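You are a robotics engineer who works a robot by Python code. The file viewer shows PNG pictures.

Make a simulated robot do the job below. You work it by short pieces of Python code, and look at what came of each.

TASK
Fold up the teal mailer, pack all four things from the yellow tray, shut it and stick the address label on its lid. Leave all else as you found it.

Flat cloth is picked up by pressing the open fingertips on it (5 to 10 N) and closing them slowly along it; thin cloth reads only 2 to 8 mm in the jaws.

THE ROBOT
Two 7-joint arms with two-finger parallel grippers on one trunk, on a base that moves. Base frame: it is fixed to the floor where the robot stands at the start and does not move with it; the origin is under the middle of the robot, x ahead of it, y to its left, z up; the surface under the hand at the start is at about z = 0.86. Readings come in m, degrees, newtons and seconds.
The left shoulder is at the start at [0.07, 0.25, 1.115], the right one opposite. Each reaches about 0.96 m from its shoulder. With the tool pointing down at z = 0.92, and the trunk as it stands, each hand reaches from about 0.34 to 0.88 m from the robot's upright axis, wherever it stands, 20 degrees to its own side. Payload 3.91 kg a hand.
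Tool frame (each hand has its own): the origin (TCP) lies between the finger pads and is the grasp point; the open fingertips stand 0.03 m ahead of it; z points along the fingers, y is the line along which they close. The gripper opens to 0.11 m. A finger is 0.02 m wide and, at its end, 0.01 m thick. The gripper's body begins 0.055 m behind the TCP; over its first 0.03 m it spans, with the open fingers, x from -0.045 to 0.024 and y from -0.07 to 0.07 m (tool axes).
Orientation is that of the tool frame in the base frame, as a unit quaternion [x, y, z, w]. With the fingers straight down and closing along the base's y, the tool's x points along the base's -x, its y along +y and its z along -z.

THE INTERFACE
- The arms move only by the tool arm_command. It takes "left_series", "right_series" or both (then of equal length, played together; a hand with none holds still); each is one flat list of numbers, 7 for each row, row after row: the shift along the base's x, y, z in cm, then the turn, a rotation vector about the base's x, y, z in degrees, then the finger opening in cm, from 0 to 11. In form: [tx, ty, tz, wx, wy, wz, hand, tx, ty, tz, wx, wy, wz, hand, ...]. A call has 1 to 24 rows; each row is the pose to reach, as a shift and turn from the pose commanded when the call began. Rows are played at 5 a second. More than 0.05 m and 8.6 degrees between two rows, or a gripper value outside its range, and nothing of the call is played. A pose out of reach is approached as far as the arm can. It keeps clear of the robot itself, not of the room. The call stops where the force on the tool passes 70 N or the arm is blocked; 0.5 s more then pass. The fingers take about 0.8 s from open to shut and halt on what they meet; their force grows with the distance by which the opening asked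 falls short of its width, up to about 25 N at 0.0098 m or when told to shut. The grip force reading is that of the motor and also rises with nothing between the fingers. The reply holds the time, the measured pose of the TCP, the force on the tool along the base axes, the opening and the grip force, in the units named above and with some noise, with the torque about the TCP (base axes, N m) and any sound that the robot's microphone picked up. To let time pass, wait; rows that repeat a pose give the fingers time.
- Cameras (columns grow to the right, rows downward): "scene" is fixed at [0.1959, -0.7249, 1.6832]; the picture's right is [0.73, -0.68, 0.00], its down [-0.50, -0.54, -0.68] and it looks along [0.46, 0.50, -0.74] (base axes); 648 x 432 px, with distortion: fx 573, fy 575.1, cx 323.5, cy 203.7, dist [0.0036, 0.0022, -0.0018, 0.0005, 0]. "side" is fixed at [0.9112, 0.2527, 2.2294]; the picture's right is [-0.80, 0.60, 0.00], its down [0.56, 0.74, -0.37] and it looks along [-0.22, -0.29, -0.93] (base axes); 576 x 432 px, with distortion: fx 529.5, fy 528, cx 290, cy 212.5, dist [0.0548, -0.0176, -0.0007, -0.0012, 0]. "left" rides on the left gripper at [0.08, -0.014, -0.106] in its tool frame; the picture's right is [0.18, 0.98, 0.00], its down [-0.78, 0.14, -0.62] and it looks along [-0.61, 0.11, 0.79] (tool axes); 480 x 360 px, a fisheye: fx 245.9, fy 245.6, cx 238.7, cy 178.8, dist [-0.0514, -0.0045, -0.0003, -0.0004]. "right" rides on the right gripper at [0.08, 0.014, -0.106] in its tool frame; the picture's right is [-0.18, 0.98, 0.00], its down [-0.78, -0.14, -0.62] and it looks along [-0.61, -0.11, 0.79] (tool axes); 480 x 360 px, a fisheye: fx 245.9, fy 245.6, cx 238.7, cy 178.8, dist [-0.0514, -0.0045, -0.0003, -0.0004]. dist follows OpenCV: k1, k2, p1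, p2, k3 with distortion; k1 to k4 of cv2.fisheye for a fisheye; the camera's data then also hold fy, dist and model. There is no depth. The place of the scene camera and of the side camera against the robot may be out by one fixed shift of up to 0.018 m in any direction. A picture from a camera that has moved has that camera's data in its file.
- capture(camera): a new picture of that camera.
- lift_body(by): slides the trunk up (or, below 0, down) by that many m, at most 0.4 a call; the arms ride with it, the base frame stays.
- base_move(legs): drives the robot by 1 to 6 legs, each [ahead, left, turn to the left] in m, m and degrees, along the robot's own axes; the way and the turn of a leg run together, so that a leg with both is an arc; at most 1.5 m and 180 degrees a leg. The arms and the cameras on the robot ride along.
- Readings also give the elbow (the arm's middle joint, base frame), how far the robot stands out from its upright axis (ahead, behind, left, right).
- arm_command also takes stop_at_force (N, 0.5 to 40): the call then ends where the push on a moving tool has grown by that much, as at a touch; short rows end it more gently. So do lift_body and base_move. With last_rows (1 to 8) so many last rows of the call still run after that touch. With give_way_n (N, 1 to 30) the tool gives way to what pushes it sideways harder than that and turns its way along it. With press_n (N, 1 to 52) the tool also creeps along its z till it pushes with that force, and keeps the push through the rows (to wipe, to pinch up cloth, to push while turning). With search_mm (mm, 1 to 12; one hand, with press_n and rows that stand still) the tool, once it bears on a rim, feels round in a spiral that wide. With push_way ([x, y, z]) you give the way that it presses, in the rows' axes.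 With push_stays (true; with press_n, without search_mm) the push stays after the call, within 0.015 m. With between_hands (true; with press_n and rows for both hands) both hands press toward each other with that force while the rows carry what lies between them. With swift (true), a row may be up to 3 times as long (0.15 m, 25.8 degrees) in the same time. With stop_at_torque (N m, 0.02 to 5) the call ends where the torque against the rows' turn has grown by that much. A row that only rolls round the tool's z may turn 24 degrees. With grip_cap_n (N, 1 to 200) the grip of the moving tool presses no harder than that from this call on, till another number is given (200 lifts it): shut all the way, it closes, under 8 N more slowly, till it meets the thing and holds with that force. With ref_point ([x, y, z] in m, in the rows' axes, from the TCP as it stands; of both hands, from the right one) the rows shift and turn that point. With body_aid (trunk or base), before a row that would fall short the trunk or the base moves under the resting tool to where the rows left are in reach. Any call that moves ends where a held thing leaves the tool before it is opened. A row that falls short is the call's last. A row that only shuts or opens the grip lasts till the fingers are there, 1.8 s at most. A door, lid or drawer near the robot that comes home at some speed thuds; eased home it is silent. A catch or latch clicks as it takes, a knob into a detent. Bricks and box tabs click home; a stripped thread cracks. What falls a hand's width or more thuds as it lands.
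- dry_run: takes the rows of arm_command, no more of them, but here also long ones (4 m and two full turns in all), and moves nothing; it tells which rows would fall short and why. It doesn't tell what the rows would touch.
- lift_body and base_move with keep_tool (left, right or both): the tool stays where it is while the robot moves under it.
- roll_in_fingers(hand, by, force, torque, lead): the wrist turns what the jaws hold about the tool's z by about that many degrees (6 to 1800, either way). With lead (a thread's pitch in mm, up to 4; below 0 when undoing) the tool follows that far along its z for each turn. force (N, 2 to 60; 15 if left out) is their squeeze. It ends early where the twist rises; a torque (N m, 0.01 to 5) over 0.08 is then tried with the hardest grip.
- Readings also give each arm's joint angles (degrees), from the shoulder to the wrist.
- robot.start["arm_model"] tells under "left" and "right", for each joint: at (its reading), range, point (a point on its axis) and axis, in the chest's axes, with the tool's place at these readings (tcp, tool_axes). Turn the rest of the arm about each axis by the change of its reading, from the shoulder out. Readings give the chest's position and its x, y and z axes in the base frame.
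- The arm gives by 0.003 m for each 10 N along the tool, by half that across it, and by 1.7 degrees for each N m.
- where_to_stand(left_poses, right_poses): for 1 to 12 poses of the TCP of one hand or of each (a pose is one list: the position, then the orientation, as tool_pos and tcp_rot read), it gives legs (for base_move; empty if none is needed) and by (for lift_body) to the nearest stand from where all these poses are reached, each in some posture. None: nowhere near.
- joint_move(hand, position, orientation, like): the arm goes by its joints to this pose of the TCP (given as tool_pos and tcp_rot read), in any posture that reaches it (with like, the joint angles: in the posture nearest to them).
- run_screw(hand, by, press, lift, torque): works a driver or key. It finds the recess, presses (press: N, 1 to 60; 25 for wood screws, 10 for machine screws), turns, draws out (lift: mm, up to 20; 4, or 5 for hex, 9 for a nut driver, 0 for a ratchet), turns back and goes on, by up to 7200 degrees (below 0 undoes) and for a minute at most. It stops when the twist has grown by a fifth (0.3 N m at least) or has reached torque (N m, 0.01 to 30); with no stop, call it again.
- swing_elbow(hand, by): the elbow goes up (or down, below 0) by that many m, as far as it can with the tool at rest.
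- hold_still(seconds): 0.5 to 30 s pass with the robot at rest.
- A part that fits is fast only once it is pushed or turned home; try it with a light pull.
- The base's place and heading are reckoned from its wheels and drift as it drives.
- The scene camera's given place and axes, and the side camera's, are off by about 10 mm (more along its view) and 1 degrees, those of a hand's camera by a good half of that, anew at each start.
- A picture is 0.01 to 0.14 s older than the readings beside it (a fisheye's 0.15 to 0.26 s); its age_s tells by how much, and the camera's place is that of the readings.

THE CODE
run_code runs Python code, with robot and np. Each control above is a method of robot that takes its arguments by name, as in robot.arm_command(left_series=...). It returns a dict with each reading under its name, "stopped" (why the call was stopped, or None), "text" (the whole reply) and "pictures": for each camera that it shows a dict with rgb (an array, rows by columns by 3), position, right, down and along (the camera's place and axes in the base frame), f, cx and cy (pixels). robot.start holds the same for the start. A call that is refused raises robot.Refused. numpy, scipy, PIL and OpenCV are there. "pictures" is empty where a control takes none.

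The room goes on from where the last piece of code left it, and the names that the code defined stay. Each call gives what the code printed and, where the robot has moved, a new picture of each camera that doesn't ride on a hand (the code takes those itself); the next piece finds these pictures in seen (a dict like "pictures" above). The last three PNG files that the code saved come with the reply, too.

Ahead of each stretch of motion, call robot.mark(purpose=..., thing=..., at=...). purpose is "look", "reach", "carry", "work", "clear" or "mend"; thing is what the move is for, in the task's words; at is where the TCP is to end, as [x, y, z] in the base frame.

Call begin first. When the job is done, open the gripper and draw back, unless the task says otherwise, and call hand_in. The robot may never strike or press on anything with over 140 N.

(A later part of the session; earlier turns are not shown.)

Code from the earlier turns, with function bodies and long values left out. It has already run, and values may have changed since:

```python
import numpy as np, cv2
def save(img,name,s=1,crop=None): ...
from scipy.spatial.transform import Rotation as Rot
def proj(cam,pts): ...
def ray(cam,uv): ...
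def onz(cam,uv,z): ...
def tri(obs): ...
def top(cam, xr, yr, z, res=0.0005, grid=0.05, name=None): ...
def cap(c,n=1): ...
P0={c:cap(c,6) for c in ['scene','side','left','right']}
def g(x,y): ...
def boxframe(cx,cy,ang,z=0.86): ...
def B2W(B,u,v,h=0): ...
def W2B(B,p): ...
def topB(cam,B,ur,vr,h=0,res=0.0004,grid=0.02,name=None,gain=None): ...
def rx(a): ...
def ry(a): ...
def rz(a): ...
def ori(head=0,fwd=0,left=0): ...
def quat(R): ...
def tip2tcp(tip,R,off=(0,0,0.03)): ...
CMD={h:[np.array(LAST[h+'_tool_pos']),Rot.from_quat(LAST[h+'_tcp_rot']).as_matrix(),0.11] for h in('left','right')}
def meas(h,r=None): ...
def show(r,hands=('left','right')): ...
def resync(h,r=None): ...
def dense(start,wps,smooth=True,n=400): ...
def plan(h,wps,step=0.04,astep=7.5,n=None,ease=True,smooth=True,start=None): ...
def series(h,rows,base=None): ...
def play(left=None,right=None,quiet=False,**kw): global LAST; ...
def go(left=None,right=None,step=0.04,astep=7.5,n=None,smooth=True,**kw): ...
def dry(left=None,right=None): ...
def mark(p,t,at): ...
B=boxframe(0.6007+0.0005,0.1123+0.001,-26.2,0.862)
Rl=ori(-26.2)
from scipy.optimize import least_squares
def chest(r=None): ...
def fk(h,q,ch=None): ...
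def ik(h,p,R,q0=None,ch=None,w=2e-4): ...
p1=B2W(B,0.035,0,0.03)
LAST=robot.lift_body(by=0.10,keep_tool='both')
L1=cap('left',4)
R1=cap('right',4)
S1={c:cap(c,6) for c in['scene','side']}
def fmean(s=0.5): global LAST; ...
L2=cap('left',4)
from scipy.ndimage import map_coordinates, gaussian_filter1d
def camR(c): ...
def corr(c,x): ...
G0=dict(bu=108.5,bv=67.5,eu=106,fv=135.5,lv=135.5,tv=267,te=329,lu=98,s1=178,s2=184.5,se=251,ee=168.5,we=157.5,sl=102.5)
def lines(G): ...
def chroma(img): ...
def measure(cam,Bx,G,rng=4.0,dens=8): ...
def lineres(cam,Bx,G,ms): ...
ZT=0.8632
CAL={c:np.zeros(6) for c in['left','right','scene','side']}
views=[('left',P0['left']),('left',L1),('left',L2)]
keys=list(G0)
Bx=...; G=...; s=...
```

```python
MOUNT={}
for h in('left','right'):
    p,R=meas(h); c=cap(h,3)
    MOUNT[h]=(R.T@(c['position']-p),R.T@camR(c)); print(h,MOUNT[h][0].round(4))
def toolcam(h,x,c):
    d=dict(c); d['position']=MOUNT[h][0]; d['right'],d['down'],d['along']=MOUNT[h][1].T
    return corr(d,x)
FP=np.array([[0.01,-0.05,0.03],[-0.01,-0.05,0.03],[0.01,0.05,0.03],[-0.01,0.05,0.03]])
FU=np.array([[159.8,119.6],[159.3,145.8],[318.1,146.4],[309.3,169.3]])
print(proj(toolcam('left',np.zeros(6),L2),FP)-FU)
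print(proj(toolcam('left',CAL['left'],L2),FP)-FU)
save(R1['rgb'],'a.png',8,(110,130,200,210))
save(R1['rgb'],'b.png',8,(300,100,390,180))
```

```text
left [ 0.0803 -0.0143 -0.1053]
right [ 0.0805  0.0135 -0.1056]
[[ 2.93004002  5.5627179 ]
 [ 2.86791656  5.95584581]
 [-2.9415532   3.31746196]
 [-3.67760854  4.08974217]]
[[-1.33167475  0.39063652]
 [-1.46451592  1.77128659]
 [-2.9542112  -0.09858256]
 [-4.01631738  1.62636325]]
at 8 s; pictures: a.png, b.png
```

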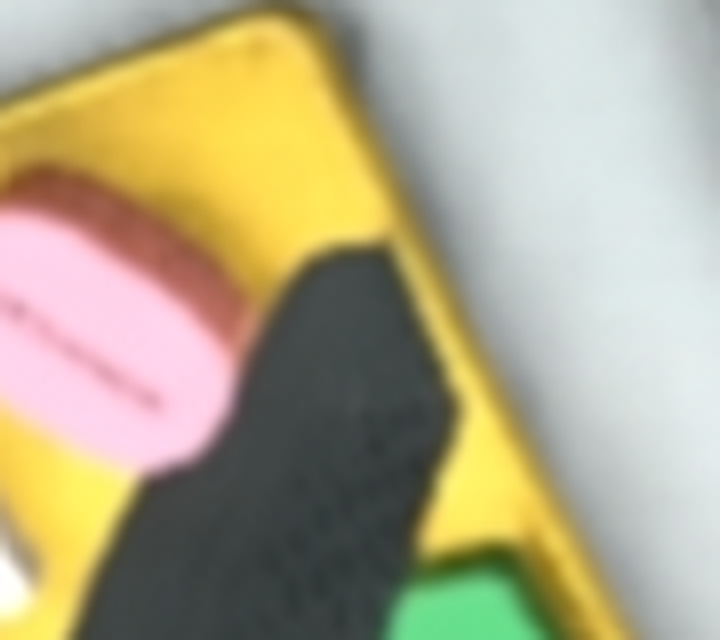

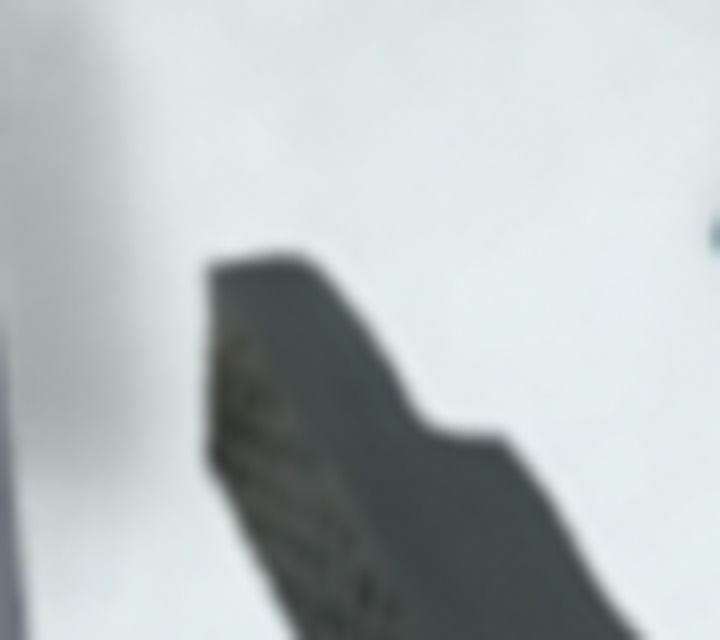

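```python
FPr=np.array([[0.01,-0.055,0.03],[-0.01,-0.055,0.03],[0.01,0.055,0.03],[-0.01,0.055,0.03]])
FUr=np.array([[158.1,159.9],[167.1,180.6],[325.4,132.8],[325.6,157.1]])
tp=np.array([[278,557],[407,301],[680,760],[418,760],[122,178],[1057,238]],float)
bp=np.array([[107,-68],[107,68],[-107,-68],[0,-124],[249,60],[-155,237]])/1000
uv0=proj(P0['scene'],np.c_[0.9-tp[:,1]*.0005,0.42-tp[:,0]*.0005,np.full(6,0.86)])
s=least_squares(lambda x:np.r_[(proj(corr(P0['scene'],x),B2W(Bx,bp[:,0],bp[:,1]))-uv0).ravel()/0.7,x[:3]/0.012,x[3:]/0.017],np.zeros(6))
CAL['scene']=s.x; print(s.x.round(4),s.fun[:12].round(1))
CAL['side']=np.array([0.004,0,0,0,0,0.])*0
views=[('left',P0['left']),('left',L1),('left',L2),('right',P0['right']),('right',R1),('side',P0['side']),('side',S1['side']),('scene',P0['scene']),('scene',S1['scene'])]
names=['left','right','side','scene']
s=least_squares(lambda x:np.r_[(proj(toolcam('right',x,R1),FPr)-FUr).ravel()/0.7,x[:3]/0.004,x[3:]/0.008],np.zeros(6)); CAL['right']=s.x; print(s.x.round(4),s.fun[:8].round(1))
for it in range(4):
    M=[measure(corr(c,CAL[n]),Bx,G,rng=4 if n=='left' or it>1 else 7) for n,c in views]
    def f(x):
        b=boxframe(x[0],x[1],x[2],ZT); g=dict(zip(keys,x[27:])); cal={n:x[3+6*i:9+6*i] for i,n in enumerate(names)}
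        out=[lineres(corr(c,cal[n]),b,g,m)/(0.4 if n=='left' else 1.0) for (n,c),m in zip(views,M)]
        out+=[(proj(toolcam('left',cal['left'],L2),FP)-FU).ravel()/0.7,(proj(toolcam('right',cal['right'],R1),FPr)-FUr).ravel()/0.7]
        for n in names:
            k=1 if n in('left','right') else 2.5
            out+=[cal[n][:3]/0.004/k,cal[n][3:]/0.008/k]
        return np.concatenate(out+[(x[27:]-np.array([G0[k] for k in keys]))/3])
    s=least_squares(f,np.r_[Bx['o'][:2],Bx['ang'],np.concatenate([CAL[n] for n in names]),[G[k] for k in keys]],loss='soft_l1',x_scale='jac')
    x=s.x; Bx=boxframe(x[0],x[1],x[2],ZT); G=dict(zip(keys,x[27:]))
    for i,n in enumerate(names): CAL[n]=x[3+6*i:9+6*i]
    print([len(m) for m in M],[float(np.round(np.median(np.abs(lineres(corr(c,CAL[n]),Bx,G,m))),2)) for (n,c),m in zip(views,M)],x[:3].round(4))
for n in names: print(n,(CAL[n][:3]*1000).round(1),np.degrees(CAL[n][3:]).round(2))
print({k:float(round(v,1)) for k,v in G.items()})
print(proj(toolcam('left',CAL['left'],L2),FP)-FU,proj(toolcam('right',CAL['right'],R1),FPr)-FUr)
def C(n,k=3): return corr(cap(n,k),CAL[n])
topB(corr(S1['scene'],CAL['scene']),Bx,(-0.28,0.28),(-0.16,0.36),name='a.png',res=0.0005)
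topB(corr(R1,CAL['right']),Bx,(-0.28,0.28),(-0.16,0.36),name='b.png',res=0.0005)
```

```text
[-0.004   0.0078  0.0161 -0.0131 -0.0047 -0.0146] [-0.  -0.9 -0.8 -0.5  0.2 -0.3  0.7  1.1  0.2  0.5 -0.3  0.2]
[-0.0013 -0.0056  0.0008  0.0002 -0.0009  0.0058] [-0.4 -1.9  0.9  1.5  0.1 -1.1 -0.6  1.5]
[84, 39, 19, 45, 44, 84, 73, 61, 59] [0.17, 0.16, 0.42, 0.36, 0.36, 0.16, 0.17, 0.16, 0.18] [  0.6026   0.1134 -25.9196]
[84, 39, 19, 53, 53, 84, 74, 62, 59] [0.2, 0.2, 0.28, 0.34, 0.37, 0.14, 0.23, 0.2, 0.12] [  0.6025   0.1134 -25.9262]
[84, 39, 19, 51, 49, 85, 72, 63, 61] [0.2, 0.18, 0.27, 0.3, 0.33, 0.13, 0.17, 0.2, 0.17] [  0.6025   0.1134 -25.8675]
[84, 39, 19, 51, 48, 85, 72, 63, 60] [0.22, 0.17, 0.27, 0.31, 0.3, 0.15, 0.15, 0.23, 0.15] [  0.6025   0.1133 -25.8681]
left [0.1 3.5 5.9] [ 0.46  0.12 -0.5 ]
right [-0.7 -4.4  0.8] [ 0.38 -0.26  0.15]
side [-0.8 -0.4 18.9] [-0.01  0.1  -0.05]
scene [-2.4  7.3 19.6] [-0.88 -0.37 -0.6 ]
{'bu': 107.4, 'bv': 66.0, 'eu': 105.1, 'fv': 134.1, 'lv': 134.3, 'tv': 262.8, 'te': 324.1, 'lu': 96.5, 's1': 178.0, 's2': 184.5, 'se': 248.7, 'ee': 166.5, 'we': 155.0, 'sl': 101.5}
[[ 0.29231046 -0.78700269]
 [-0.06477294  0.85418019]
 [-0.75520477 -0.5120514 ]
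 [-2.00320367  1.30726949]] [[-0.10683491 -1.87536415]
 [ 0.74995316  0.61617714]
 [ 0.15693571 -0.96874948]
 [-0.31287787  0.99455931]]
at 8 s; pictures: a.png, b.png
```

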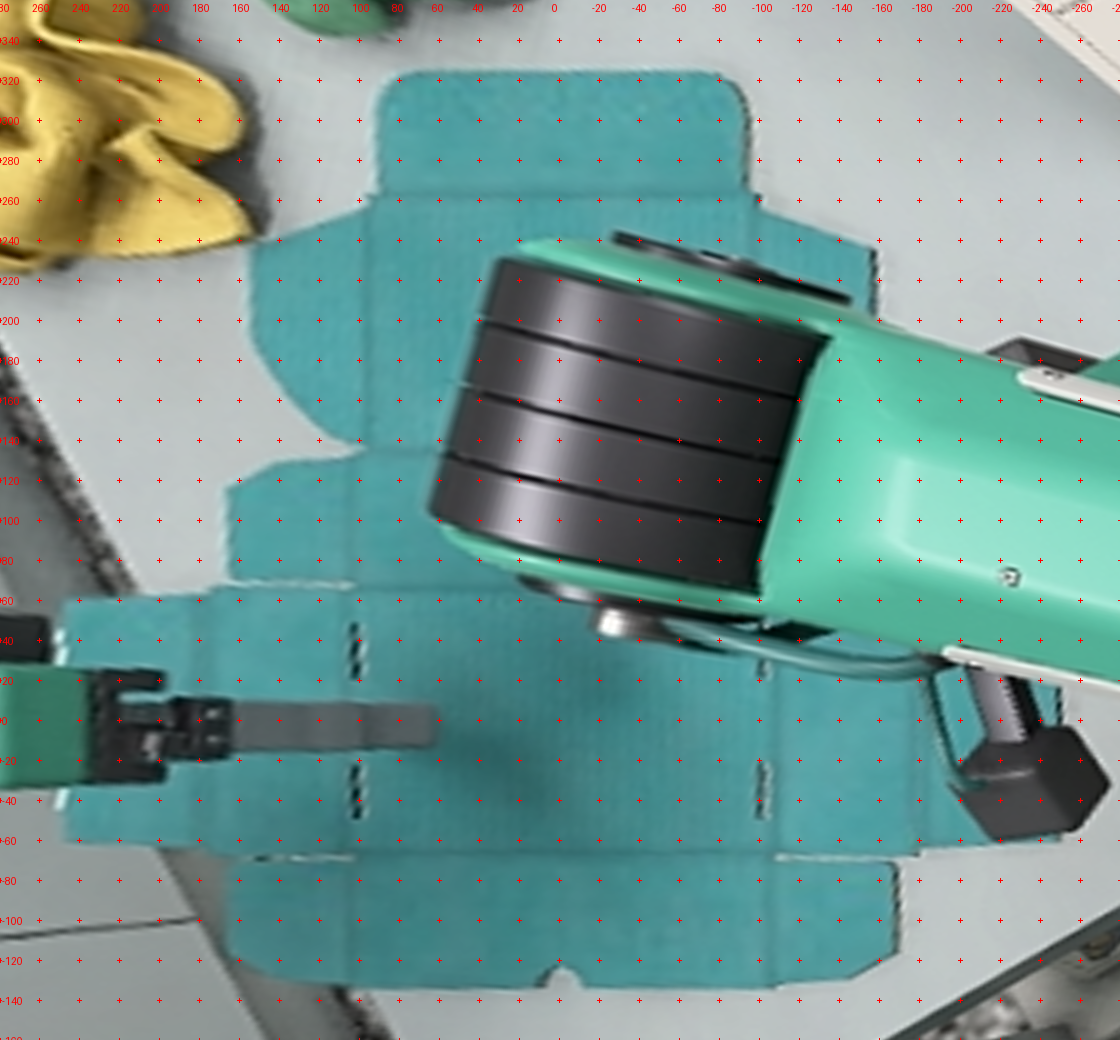

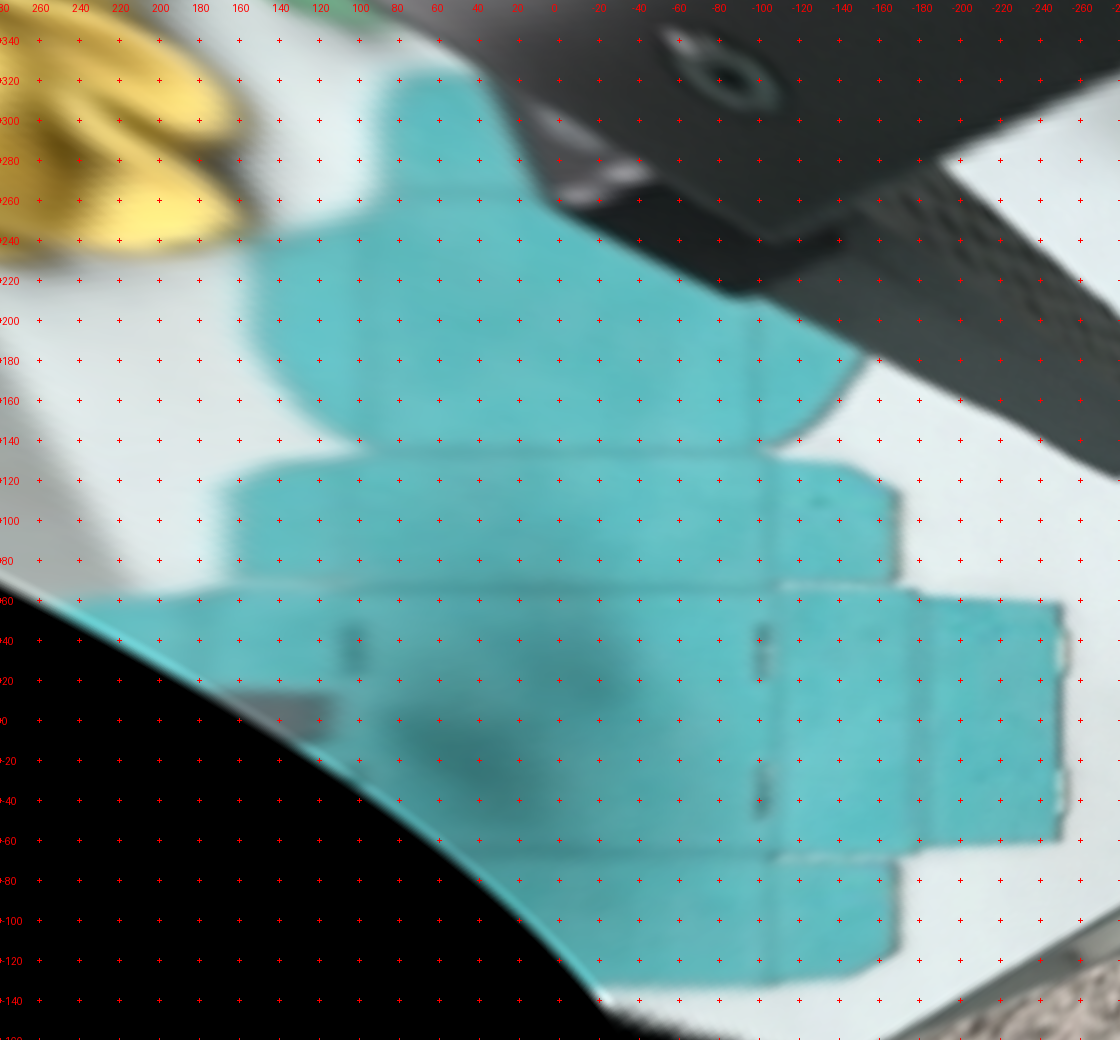

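```python
top(corr(S1['scene'],CAL['scene']),(0.33,0.75),(-0.2,0.40),0.861,name='a.png',grid=0.02)
top(corr(P0['left'],CAL['left']),(0.33,0.75),(-0.2,0.40),0.861,name='b.png',grid=0.02)
```

```text
at 8 s; pictures: a.png, b.png
```

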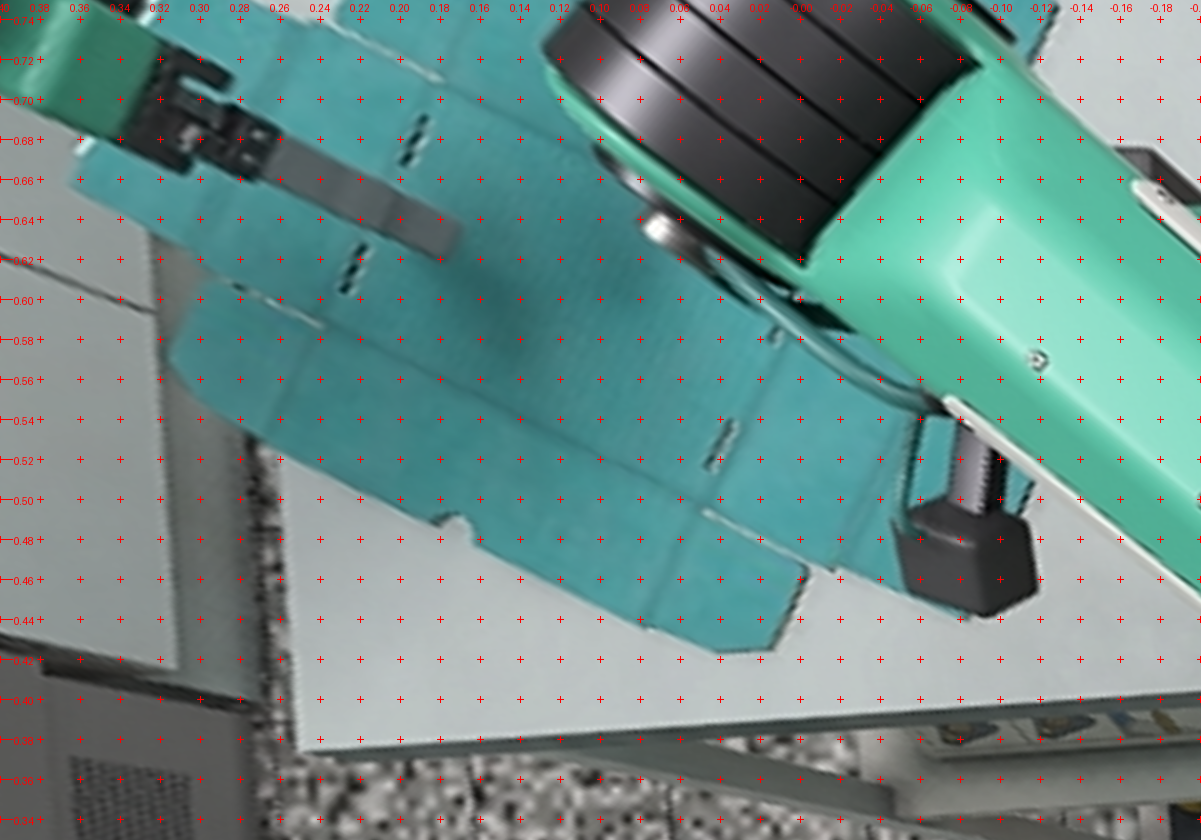

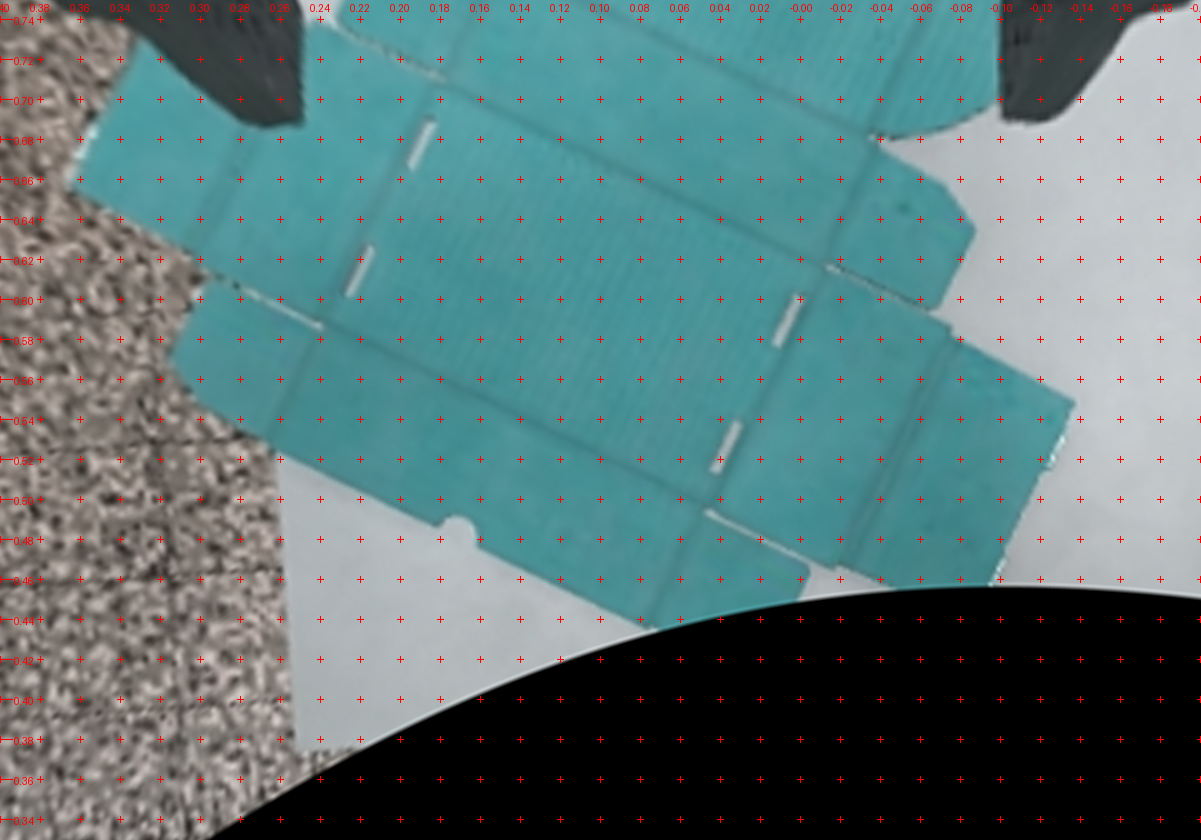

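```python
B=Bx
Bt=boxframe(0.497,0.042,0,ZT)
p,R=meas('left'); loc=W2B(B,p)
pe=B2W(Bt,loc[0],loc[1],loc[2]); Re=rz(-B['ang'])@CMD['left'][1]
p0=CMD['left'][0].copy(); R0l=CMD['left'][1].copy()
wps=[]
for s_,a_ in[(0.25,0.12),(0.5,0.4),(0.75,0.7),(1,1)]:
    wps.append((p0+(pe-p0)*s_*np.array([1,1,0]),rz(-B['ang']*a_)@R0l,0.10))
mark('work','teal mailer',pe)
rows=[tuple(CMD['left'])]*3+plan('left',wps,step=0.012,astep=3)
print(len(rows))
r=play(left=rows,press_n=8,push_stays=True)
def fitB(cams,B0,rng=(7,4,3),use=None):
    b=B0
    for rg in rng:
        M=[[m for m in measure(c,b,G,rng=rg) if use is None or m[0] in use] for c in cams]
        f=lambda x:np.concatenate([lineres(c,boxframe(x[0],x[1],x[2],ZT),G,m)/(0.4 if c['model']=='fisheye' else 0.8) for c,m in zip(cams,M)])
        s=least_squares(f,[b['o'][0],b['o'][1],b['ang']],loss='soft_l1',x_scale=[.001,.001,1]); b=boxframe(*s.x,ZT)
    print('fit',s.x.round(4),[len(m) for m in M],np.median(np.abs(s.fun)).round(2)); return b
cs=C('side'); cl=C('left')
topB(cs,Bt,(-0.28,0.28),(-0.16,0.36),name='a.png',res=0.0005)
```

```text
16
t=11.8 stopped=None
 left tcp [0.4947 0.0762 0.8927] tip [0.4948 0.0763 0.8627] F [3.9, 1.4, 12.0] T [-0.58, -0.16, 0.15] w 0.1000 g 0.0 q [73.7, 30.7, -90.9, 110.3, -106.8, 86.2, -100.1]
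 right tcp [ 0.4353 -0.3797  1.0936] tip [ 0.4352 -0.3796  1.0636] F [-0.1, 0.2, -0.3] T [-0.03, -0.05, 0.01] w 0.1101 g 0.1 q [78.3, 76.9, -64.6, 125.3, -84.0, 102.9, -131.6]
 | left joints allow a turn about the tool's z of: [70.0, -290.0]
at 12 s; pictures: scene, side, a.png
```

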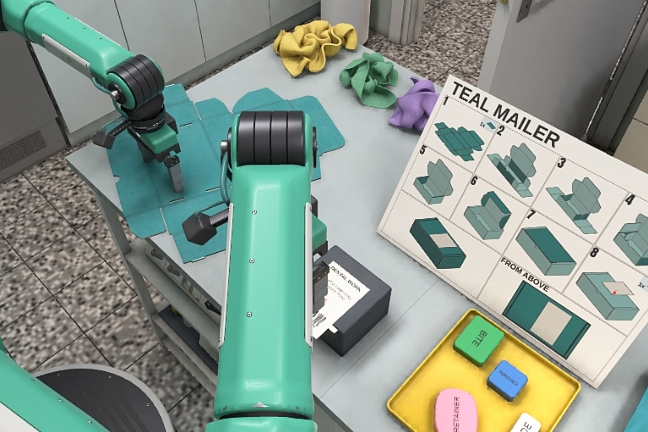

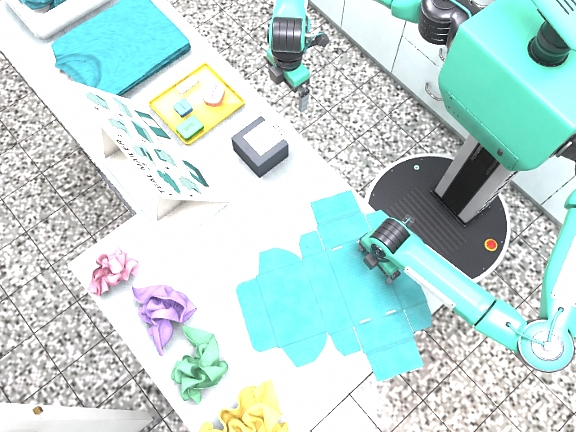

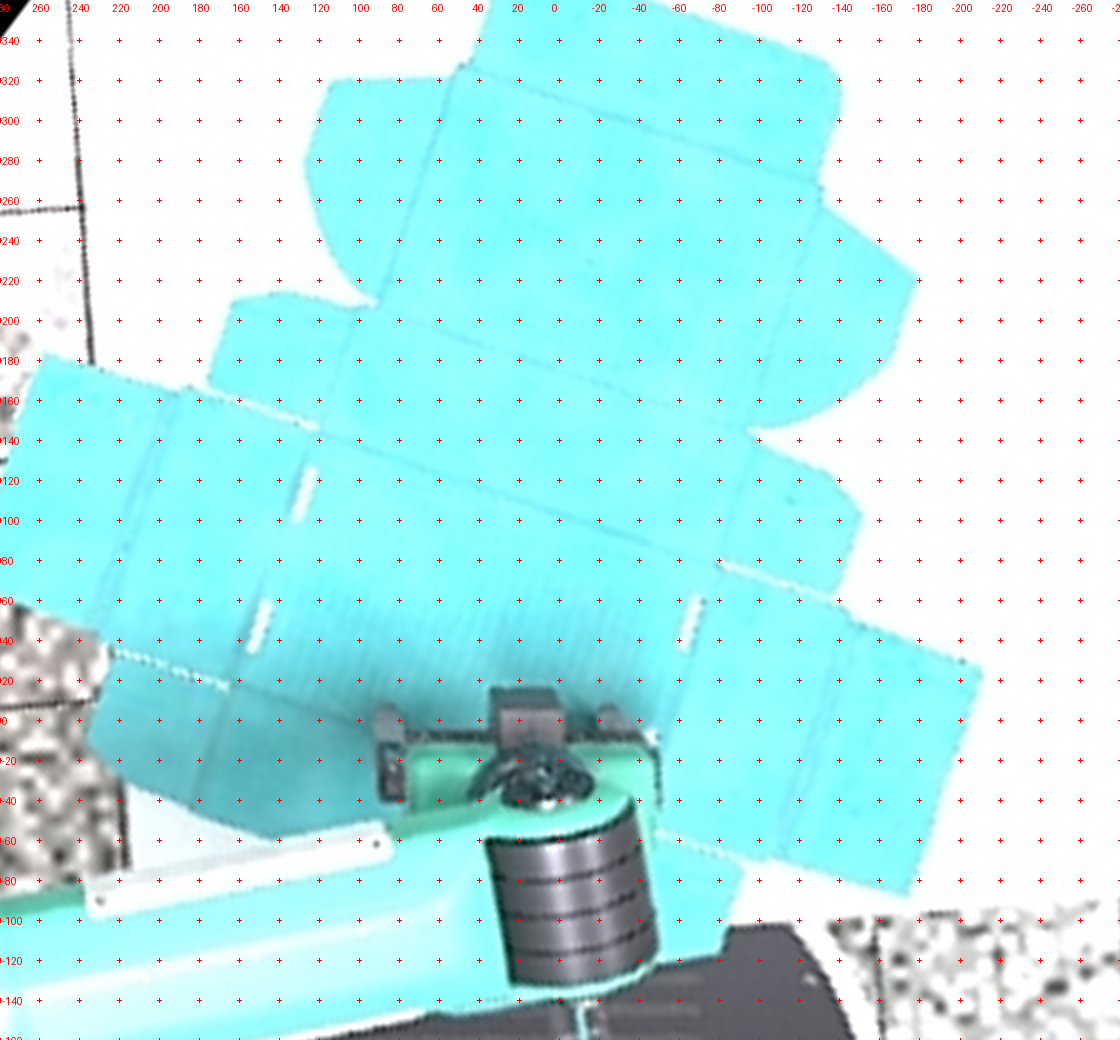

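```python
csn=C('scene')
B=fitB([cs,csn],boxframe(0.541,0.084,-18,ZT)); B=fitB([cs,csn,cl],B,rng=(4,3))
def oriB(B,head=0,fwd=0,left=0): return rz(B['ang'])@ori(head,fwd,left)
def edge_x(y): return 0.374+(0.251-y)*(0.030/0.451)
for u in(-80,-90,-100,-110,-120):
    p=B2W(B,u/1000,-0.1341); print(u,p.round(4),'overhang',round(edge_x(p[1])-p[0],4))
topB(csn,B,(-0.28,0.28),(-0.18,0.36),name='a.png',res=0.0005)
topB(cl,B,(-0.28,0.28),(-0.18,0.2),name='b.png',res=0.0005)
Rr=oriB(B,-90,12,0)
print(Rr.round(2))
for nm,p in[('pre',B2W(B,-0.1,-0.125,0.08)),('low',B2W(B,-0.1,-0.122,0.027))]:
    q,e,ae,pts=ik('right',p,Rr); print(nm,q.round(0),round(e,4),round(ae,1),'elbow',pts[3].round(2))
```

```text
fit [  0.5448   0.085  -18.5758] [71, 42] 0.29
fit [  0.5446   0.0855 -18.7081] [71, 42, 14] 0.36
-80 [0.392  0.0528 0.8632] overhang -0.0048
-90 [0.3888 0.0433 0.8632] overhang -0.001
-100 [0.3856 0.0338 0.8632] overhang 0.0029
-110 [0.3824 0.0244 0.8632] overhang 0.0067
-120 [0.3791 0.0149 0.8632] overhang 0.0106
[[ 0.32  0.93  0.2 ]
 [ 0.95 -0.31 -0.07]
 [-0.    0.21 -0.98]]
pre [  59.   11.  -78.  120. -126.  115.   26.] 0.0 0.0 elbow [ 0.41 -0.3   1.01]
low [  48.   11.  -76.  118. -138.  115.   18.] 0.0 0.0 elbow [ 0.37 -0.31  0.96]
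at 12 s; pictures: a.png, b.png
```

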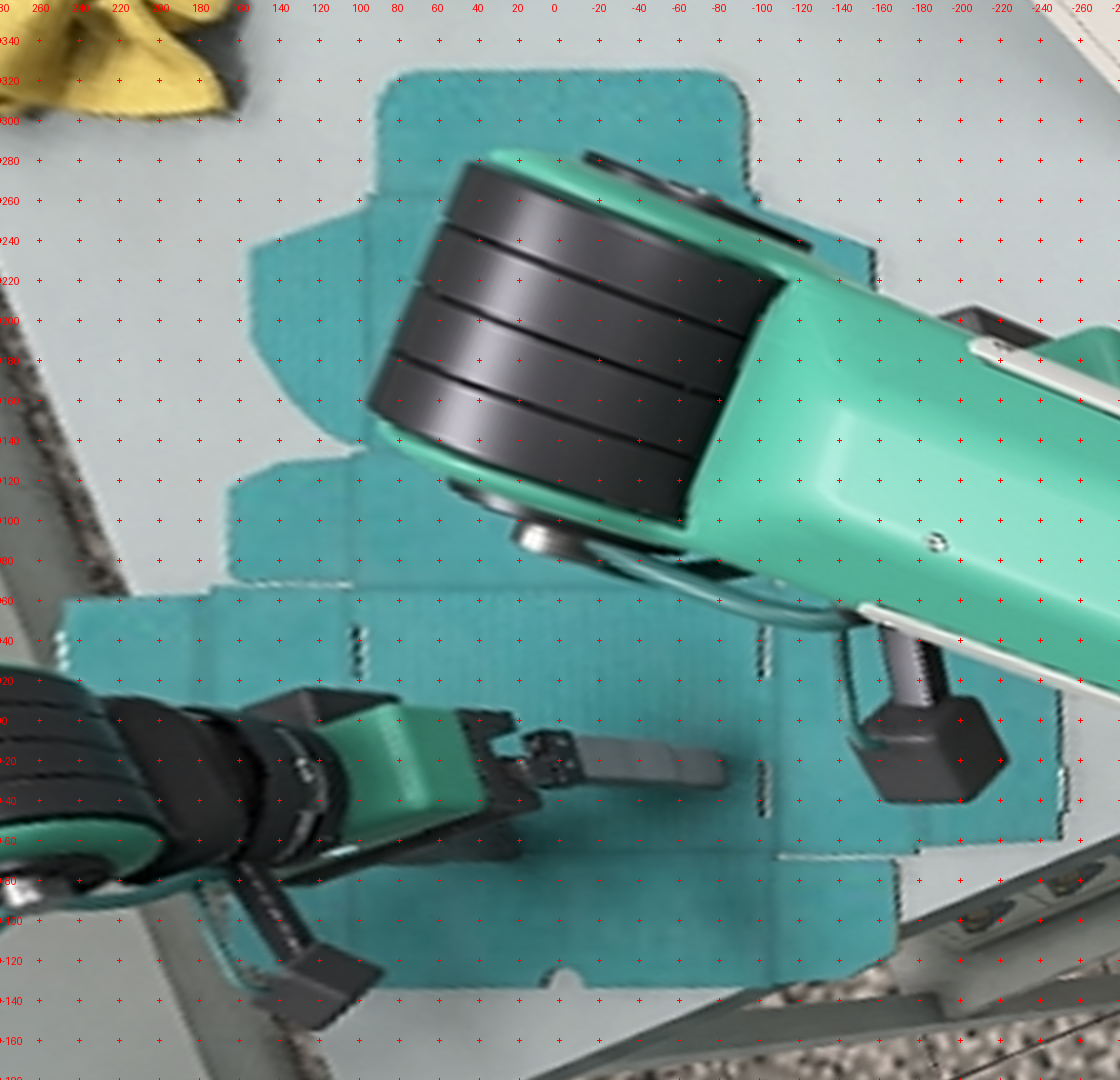

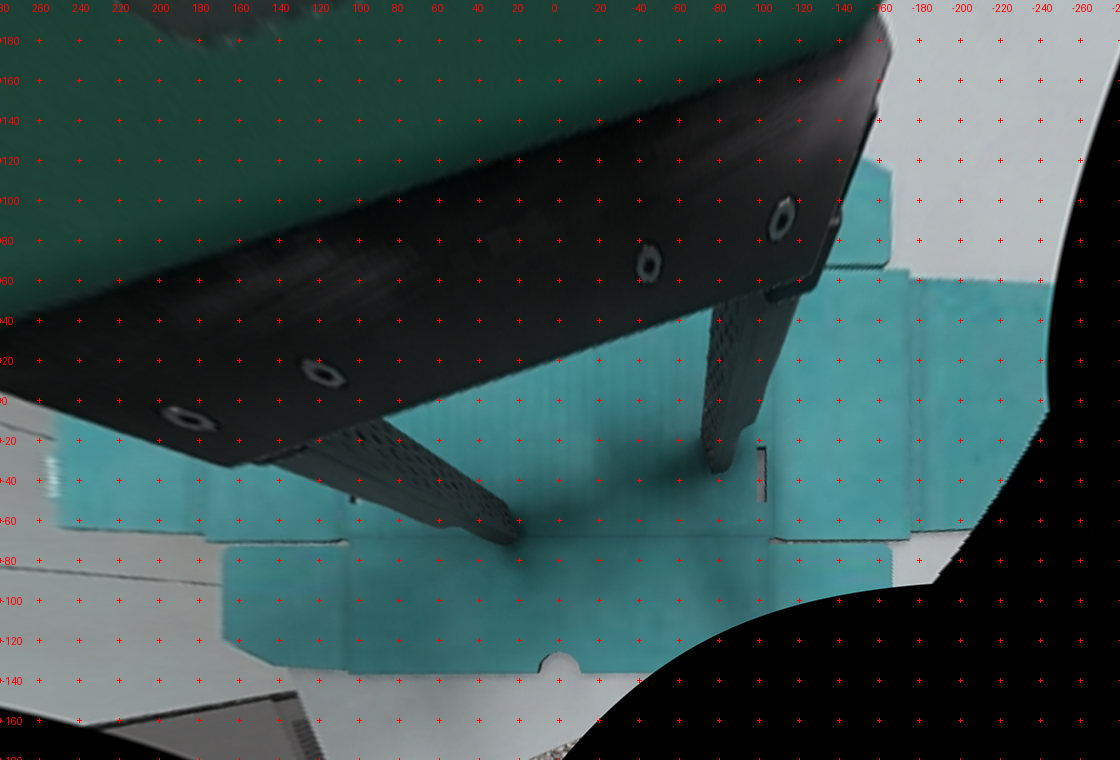

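```python
def fingerpose(tip,R,w,side):  # side: +1/-1 finger along tool y; inner tip edge at 'tip'
    return (tip2tcp(tip,R,(0,side*w/2,0.03)),R,w)
Rh=oriB(B,0,0,-15)
hold_tip=B2W(B,0.075,0.005,0.0)
Rr=oriB(B,-90,3,0); wr=0.045
pl=CMD['left'][0]
Lw=[(pl+[0.004,0.004,0.018],CMD['left'][1],0.09),(tip2tcp(hold_tip+[0,0,0.022],Rh)+[-.02,-.02,0.003],oriB(B,4,0,-11),0.0),(tip2tcp(hold_tip+[0,0,0.010],Rh),Rh,0.0)]
pre=fingerpose(B2W(B,-0.078,-0.139,0.022),Rr,wr,-1)
Rw=[(np.array([0.47,-0.17,1.05]),ori(-50),0.08),(pre[0]+[0.01,-0.02,0.04],oriB(B,-82,3,0),wr),pre]
n=max(len(plan('left',Lw)),len(plan('right',Rw)))
rl=plan('left',Lw,n=10); rr=plan('right',Rw)
print(len(rl),len(rr))
d=dry(left=rl+[rl[-1]]*(len(rr)-len(rl)),right=rr)
```

```text
10 16
every row is in reach
at 12 s; pictures: scene, side
```

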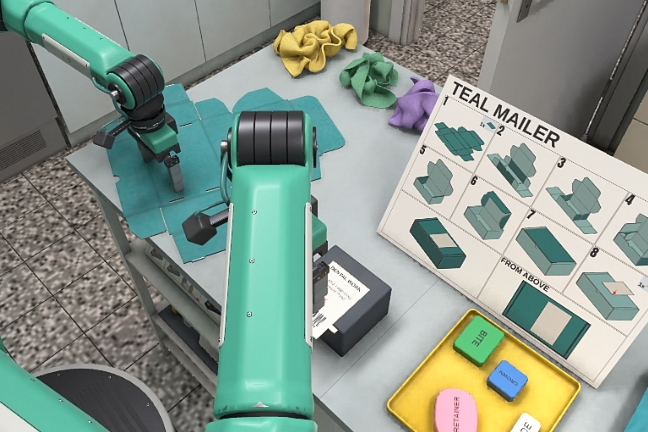

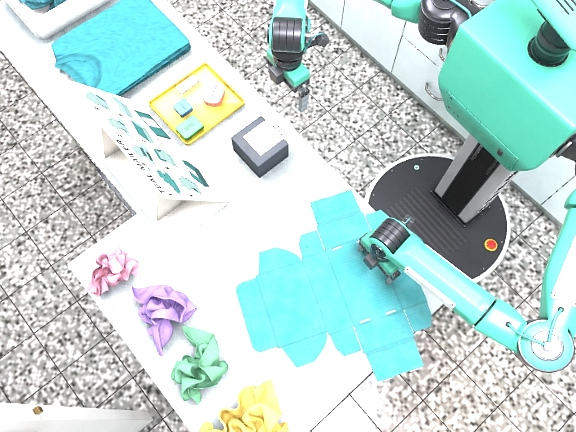

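```python
mark('reach','teal mailer',pre[0])
r=play(left=rl,right=rr)
cr=C('right',4); cl=C('left',4); csn=C('scene'); cs=C('side')
for c in(cr,cl,csn,cs): fitB([c],B,rng=(5,3))
save(cr['rgb'],'a.png',2)
topB(cr,B,(-0.2,0.1),(-0.18,0.08),name='b.png',res=0.0003,grid=0.01)
```

```text
!! off left [-0.0002 -0.0007 -0.0036] 0.3
t=16.3 stopped=None
 left tcp [0.5757 0.1616 0.8986] tip [0.573  0.1542 0.8696] F [-0.4, 0.5, -1.1] T [-0.02, 0.0, 0.01] w 0.0002 g 19.8 q [71.7, 42.0, -83.8, 98.1, -92.0, 77.0, -144.6]
 right tcp [0.4073 0.0508 0.9169] tip [0.4086 0.0503 0.8869] F [0.2, -0.4, -0.6] T [0.01, -0.02, 0.01] w 0.0444 g 0.0 q [72.1, 11.9, -89.7, 113.4, -109.9, 95.3, 29.1]
 | left joints allow a turn about the tool's z of: [20.0, -320.0]
 | right joints allow a turn about the tool's z of: [150.0, -200.0]
fit [  0.5418   0.0852 -18.7797] [25] 2.29
fit [  0.5439   0.0864 -18.4368] [29] 0.75
fit [  0.5441   0.0849 -18.5057] [54] 0.26
fit [  0.5439   0.0846 -18.4665] [74] 0.28
at 16 s; pictures: scene, side, a.png, b.png
```

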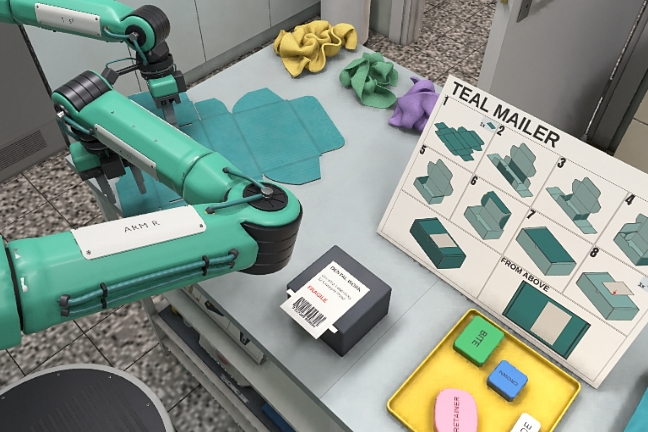

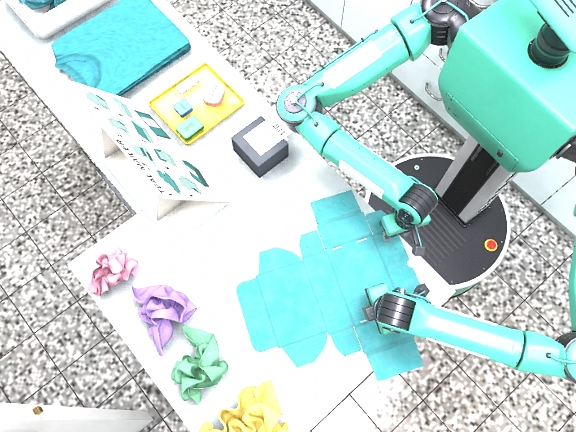

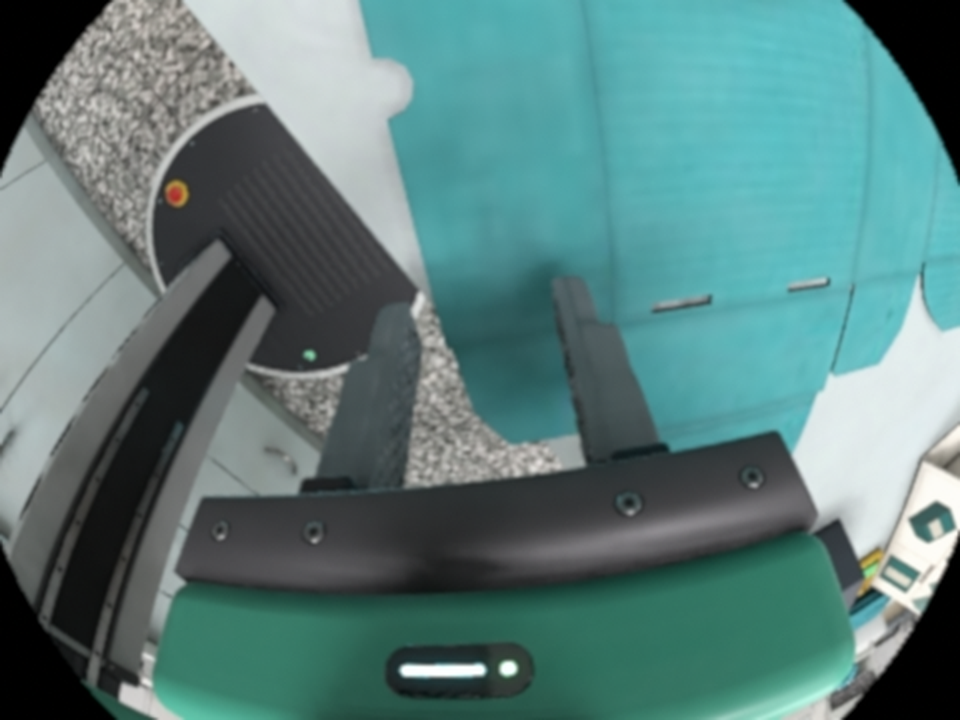

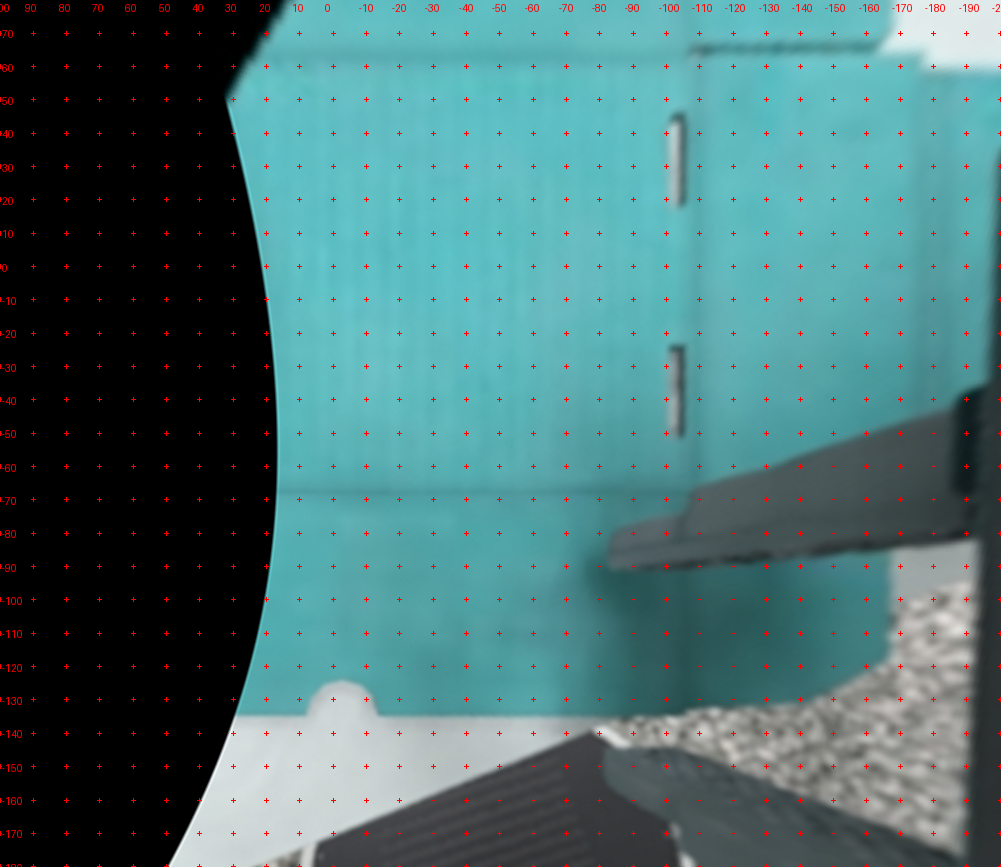

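```python
resync('left')
RAW2={n:cap(n,5) for n in names}
views=[('left',P0['left'],0),('left',L1,0),('left',L2,0),('right',P0['right'],0),('right',R1,0),('side',P0['side'],0),('side',S1['side'],0),('scene',P0['scene'],0),('scene',S1['scene'],0)]+[(n,RAW2[n],1) for n in names]
Bs=[Bx,boxframe(0.544,0.0847,-18.5,ZT)]
def bundle(its=3):
    global G
    nb=len(Bs)
    for it in range(its):
        M=[measure(corr(c,CAL[n]),Bs[k],G,rng=5) for n,c,k in views]
        def un(x): return [boxframe(*x[3*k:3*k+3],ZT) for k in range(nb)],{n:x[3*nb+6*i:3*nb+6+6*i] for i,n in enumerate(names)},dict(zip(keys,x[3*nb+24:]))
        def f(x):
            bs,cal,g=un(x)
            out=[lineres(corr(c,cal[n]),bs[k],g,m)/(0.5 if n in('left','right') else 1.0) for (n,c,k),m in zip(views,M)]
            out+=[(proj(toolcam('left',cal['left'],L2),FP)-FU).ravel()/0.7,(proj(toolcam('right',cal['right'],R1),FPr)-FUr).ravel()/0.7]
            for n in names:
                k=1 if n in('left','right') else 2.5
                out+=[cal[n][:3]/0.004/k,cal[n][3:]/0.008/k]
            return np.concatenate(out+[(x[3*nb+24:]-np.array([G0[k] for k in keys]))/3])
        s=least_squares(f,np.r_[np.concatenate([[*b['o'][:2],b['ang']] for b in Bs]),np.concatenate([CAL[n] for n in names]),[G[k] for k in keys]],loss='soft_l1',x_scale='jac')
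        bs,cal,G=un(s.x); Bs[:]=bs; CAL.update(cal)
    print([len(m) for m in M],[float(np.round(np.median(np.abs(lineres(corr(c,CAL[n]),Bs[k],G,m))),2)) for (n,c,k),m in zip(views,M)],s.x[:3*nb].round(4))
    for n in names: print(n,(CAL[n][:3]*1000).round(1),np.degrees(CAL[n][3:]).round(2))
    print({k:float(round(v,1)) for k,v in G.items()})
    print((proj(toolcam('left',CAL['left'],L2),FP)-FU).round(1).ravel(),(proj(toolcam('right',CAL['right'],R1),FPr)-FUr).round(1).ravel())
bundle(); B=Bs[1]
mark('work','teal mailer',tip2tcp(hold_tip,Rh))
l0=tuple(CMD['left'])
r=play(left=[(l0[0]+[0,0,-0.002],l0[1],0.0)]+[(l0[0]+[0,0,-0.004],l0[1],0.0)]*5,press_n=16,push_way=[0,0,-1],push_stays=True)
print(W2B(B,meas('left')[0]+meas('left')[1][:,2]*.03))
```

```text
[84, 39, 19, 53, 53, 85, 74, 63, 60, 29, 25, 74, 54] [0.24, 0.25, 0.51, 0.29, 0.26, 0.16, 0.24, 0.23, 0.24, 0.14, 0.23, 0.24, 0.25] [  0.6022   0.1135 -26.1789   0.5434   0.0857 -18.8845]
left [0.2 3.9 5.1] [ 0.52  0.01 -0.29]
right [-1.1 -4.2 -2. ] [ 0.54 -0.43  0.25]
side [-2.4 -4.2 18.1] [-0.12  0.23  0.26]
scene [-7.6  8.9 16.9] [-0.87 -0.15 -0.34]
{'bu': 107.8, 'bv': 66.1, 'eu': 105.0, 'fv': 134.2, 'lv': 134.6, 'tv': 263.2, 'te': 324.5, 'lu': 96.6, 's1': 178.0, 's2': 184.5, 'se': 249.2, 'ee': 166.6, 'we': 155.0, 'sl': 101.9}
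[ 0.8 -0.5  0.6  1.  -1.  -0.9 -2.1  0.8] [ 2.4 -1.   3.   1.2 -0.2  0.1 -0.5  1.6]
t=17.7 stopped=None
 left tcp [0.5762 0.1629 0.893 ] tip [0.5735 0.1555 0.864 ] F [-2.6, 0.7, 15.8] T [0.05, 0.1, -0.04] w 0.0002 g 19.5 q [71.1, 41.7, -83.9, 97.4, -92.3, 76.6, -145.2]
 right tcp [0.4074 0.0512 0.9182] tip [0.4087 0.0506 0.8882] F [0.2, 0.4, 0.9] T [0.01, -0.02, -0.04] w 0.0444 g 0.2 q [72.1, 11.9, -89.6, 113.2, -109.8, 95.3, 28.9]
 | left joints allow a turn about the tool's z of: [20.0, -320.0]
[0.07579646 0.00592085 0.00084868]
at 18 s; pictures: scene, side
```

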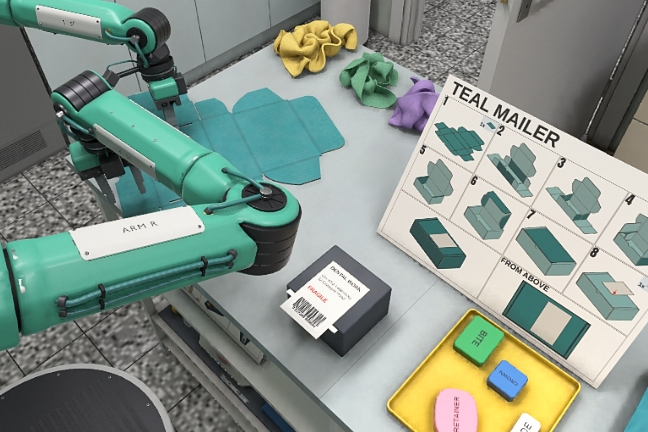

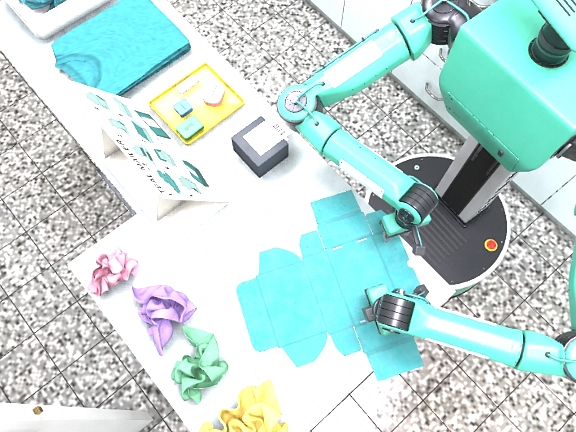

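```python
resync('right')
def ftip(h,side,r=None):
    r=r or LAST; p,R=meas(h,r); return p+R@np.array([0,side*r[h+'_width']/2,0.03])
mark('reach','teal mailer',fingerpose(B2W(B,-0.074,-0.134,0),Rr,wr,-1)[0])
r=go(right=[fingerpose(B2W(B,-0.074,-0.1378,0.003),Rr,wr,-1)],step=0.012,quiet=True)
r=go(right=[fingerpose(B2W(B,-0.074,-0.1378,-0.007),Rr,wr,-1)],step=0.0015,stop_at_force=2)
print(W2B(B,ftip('right',-1))*1000)
cr=C('right',4); save(cr['rgb'],'a.png',5,(150,90,330,230))
```

```text
t=20.6 stopped=stopped in row 7 (right hand): the force on the tool changed by as much as was asked; the commanded pose now lies on the row's line, as far along as the tool got
 left tcp [0.5763 0.1628 0.893 ] tip [0.5736 0.1554 0.864 ] F [-3.2, 0.7, 16.1] T [0.08, 0.1, 0.04] w 0.0002 g 19.5 q [71.1, 41.7, -83.9, 97.4, -92.3, 76.6, -145.1]
 right tcp [0.4076 0.0532 0.8911] tip [0.4093 0.0526 0.8612] F [1.0, -0.3, 1.7] T [0.01, -0.03, 0.03] w 0.0446 g 0.2 q [70.3, 11.7, -91.9, 112.0, -113.2, 93.4, 29.1]
 | right joints allow a turn about the tool's z of: [150.0, -200.0]
 | stopped in row 7 (right hand): the force on the tool changed by as much as was asked; the commanded pose now lies on the row's line, as far along as the tool got
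[ -74.63537118 -138.38147194   -3.4163664 ]
at 21 s; pictures: scene, side, a.png
```

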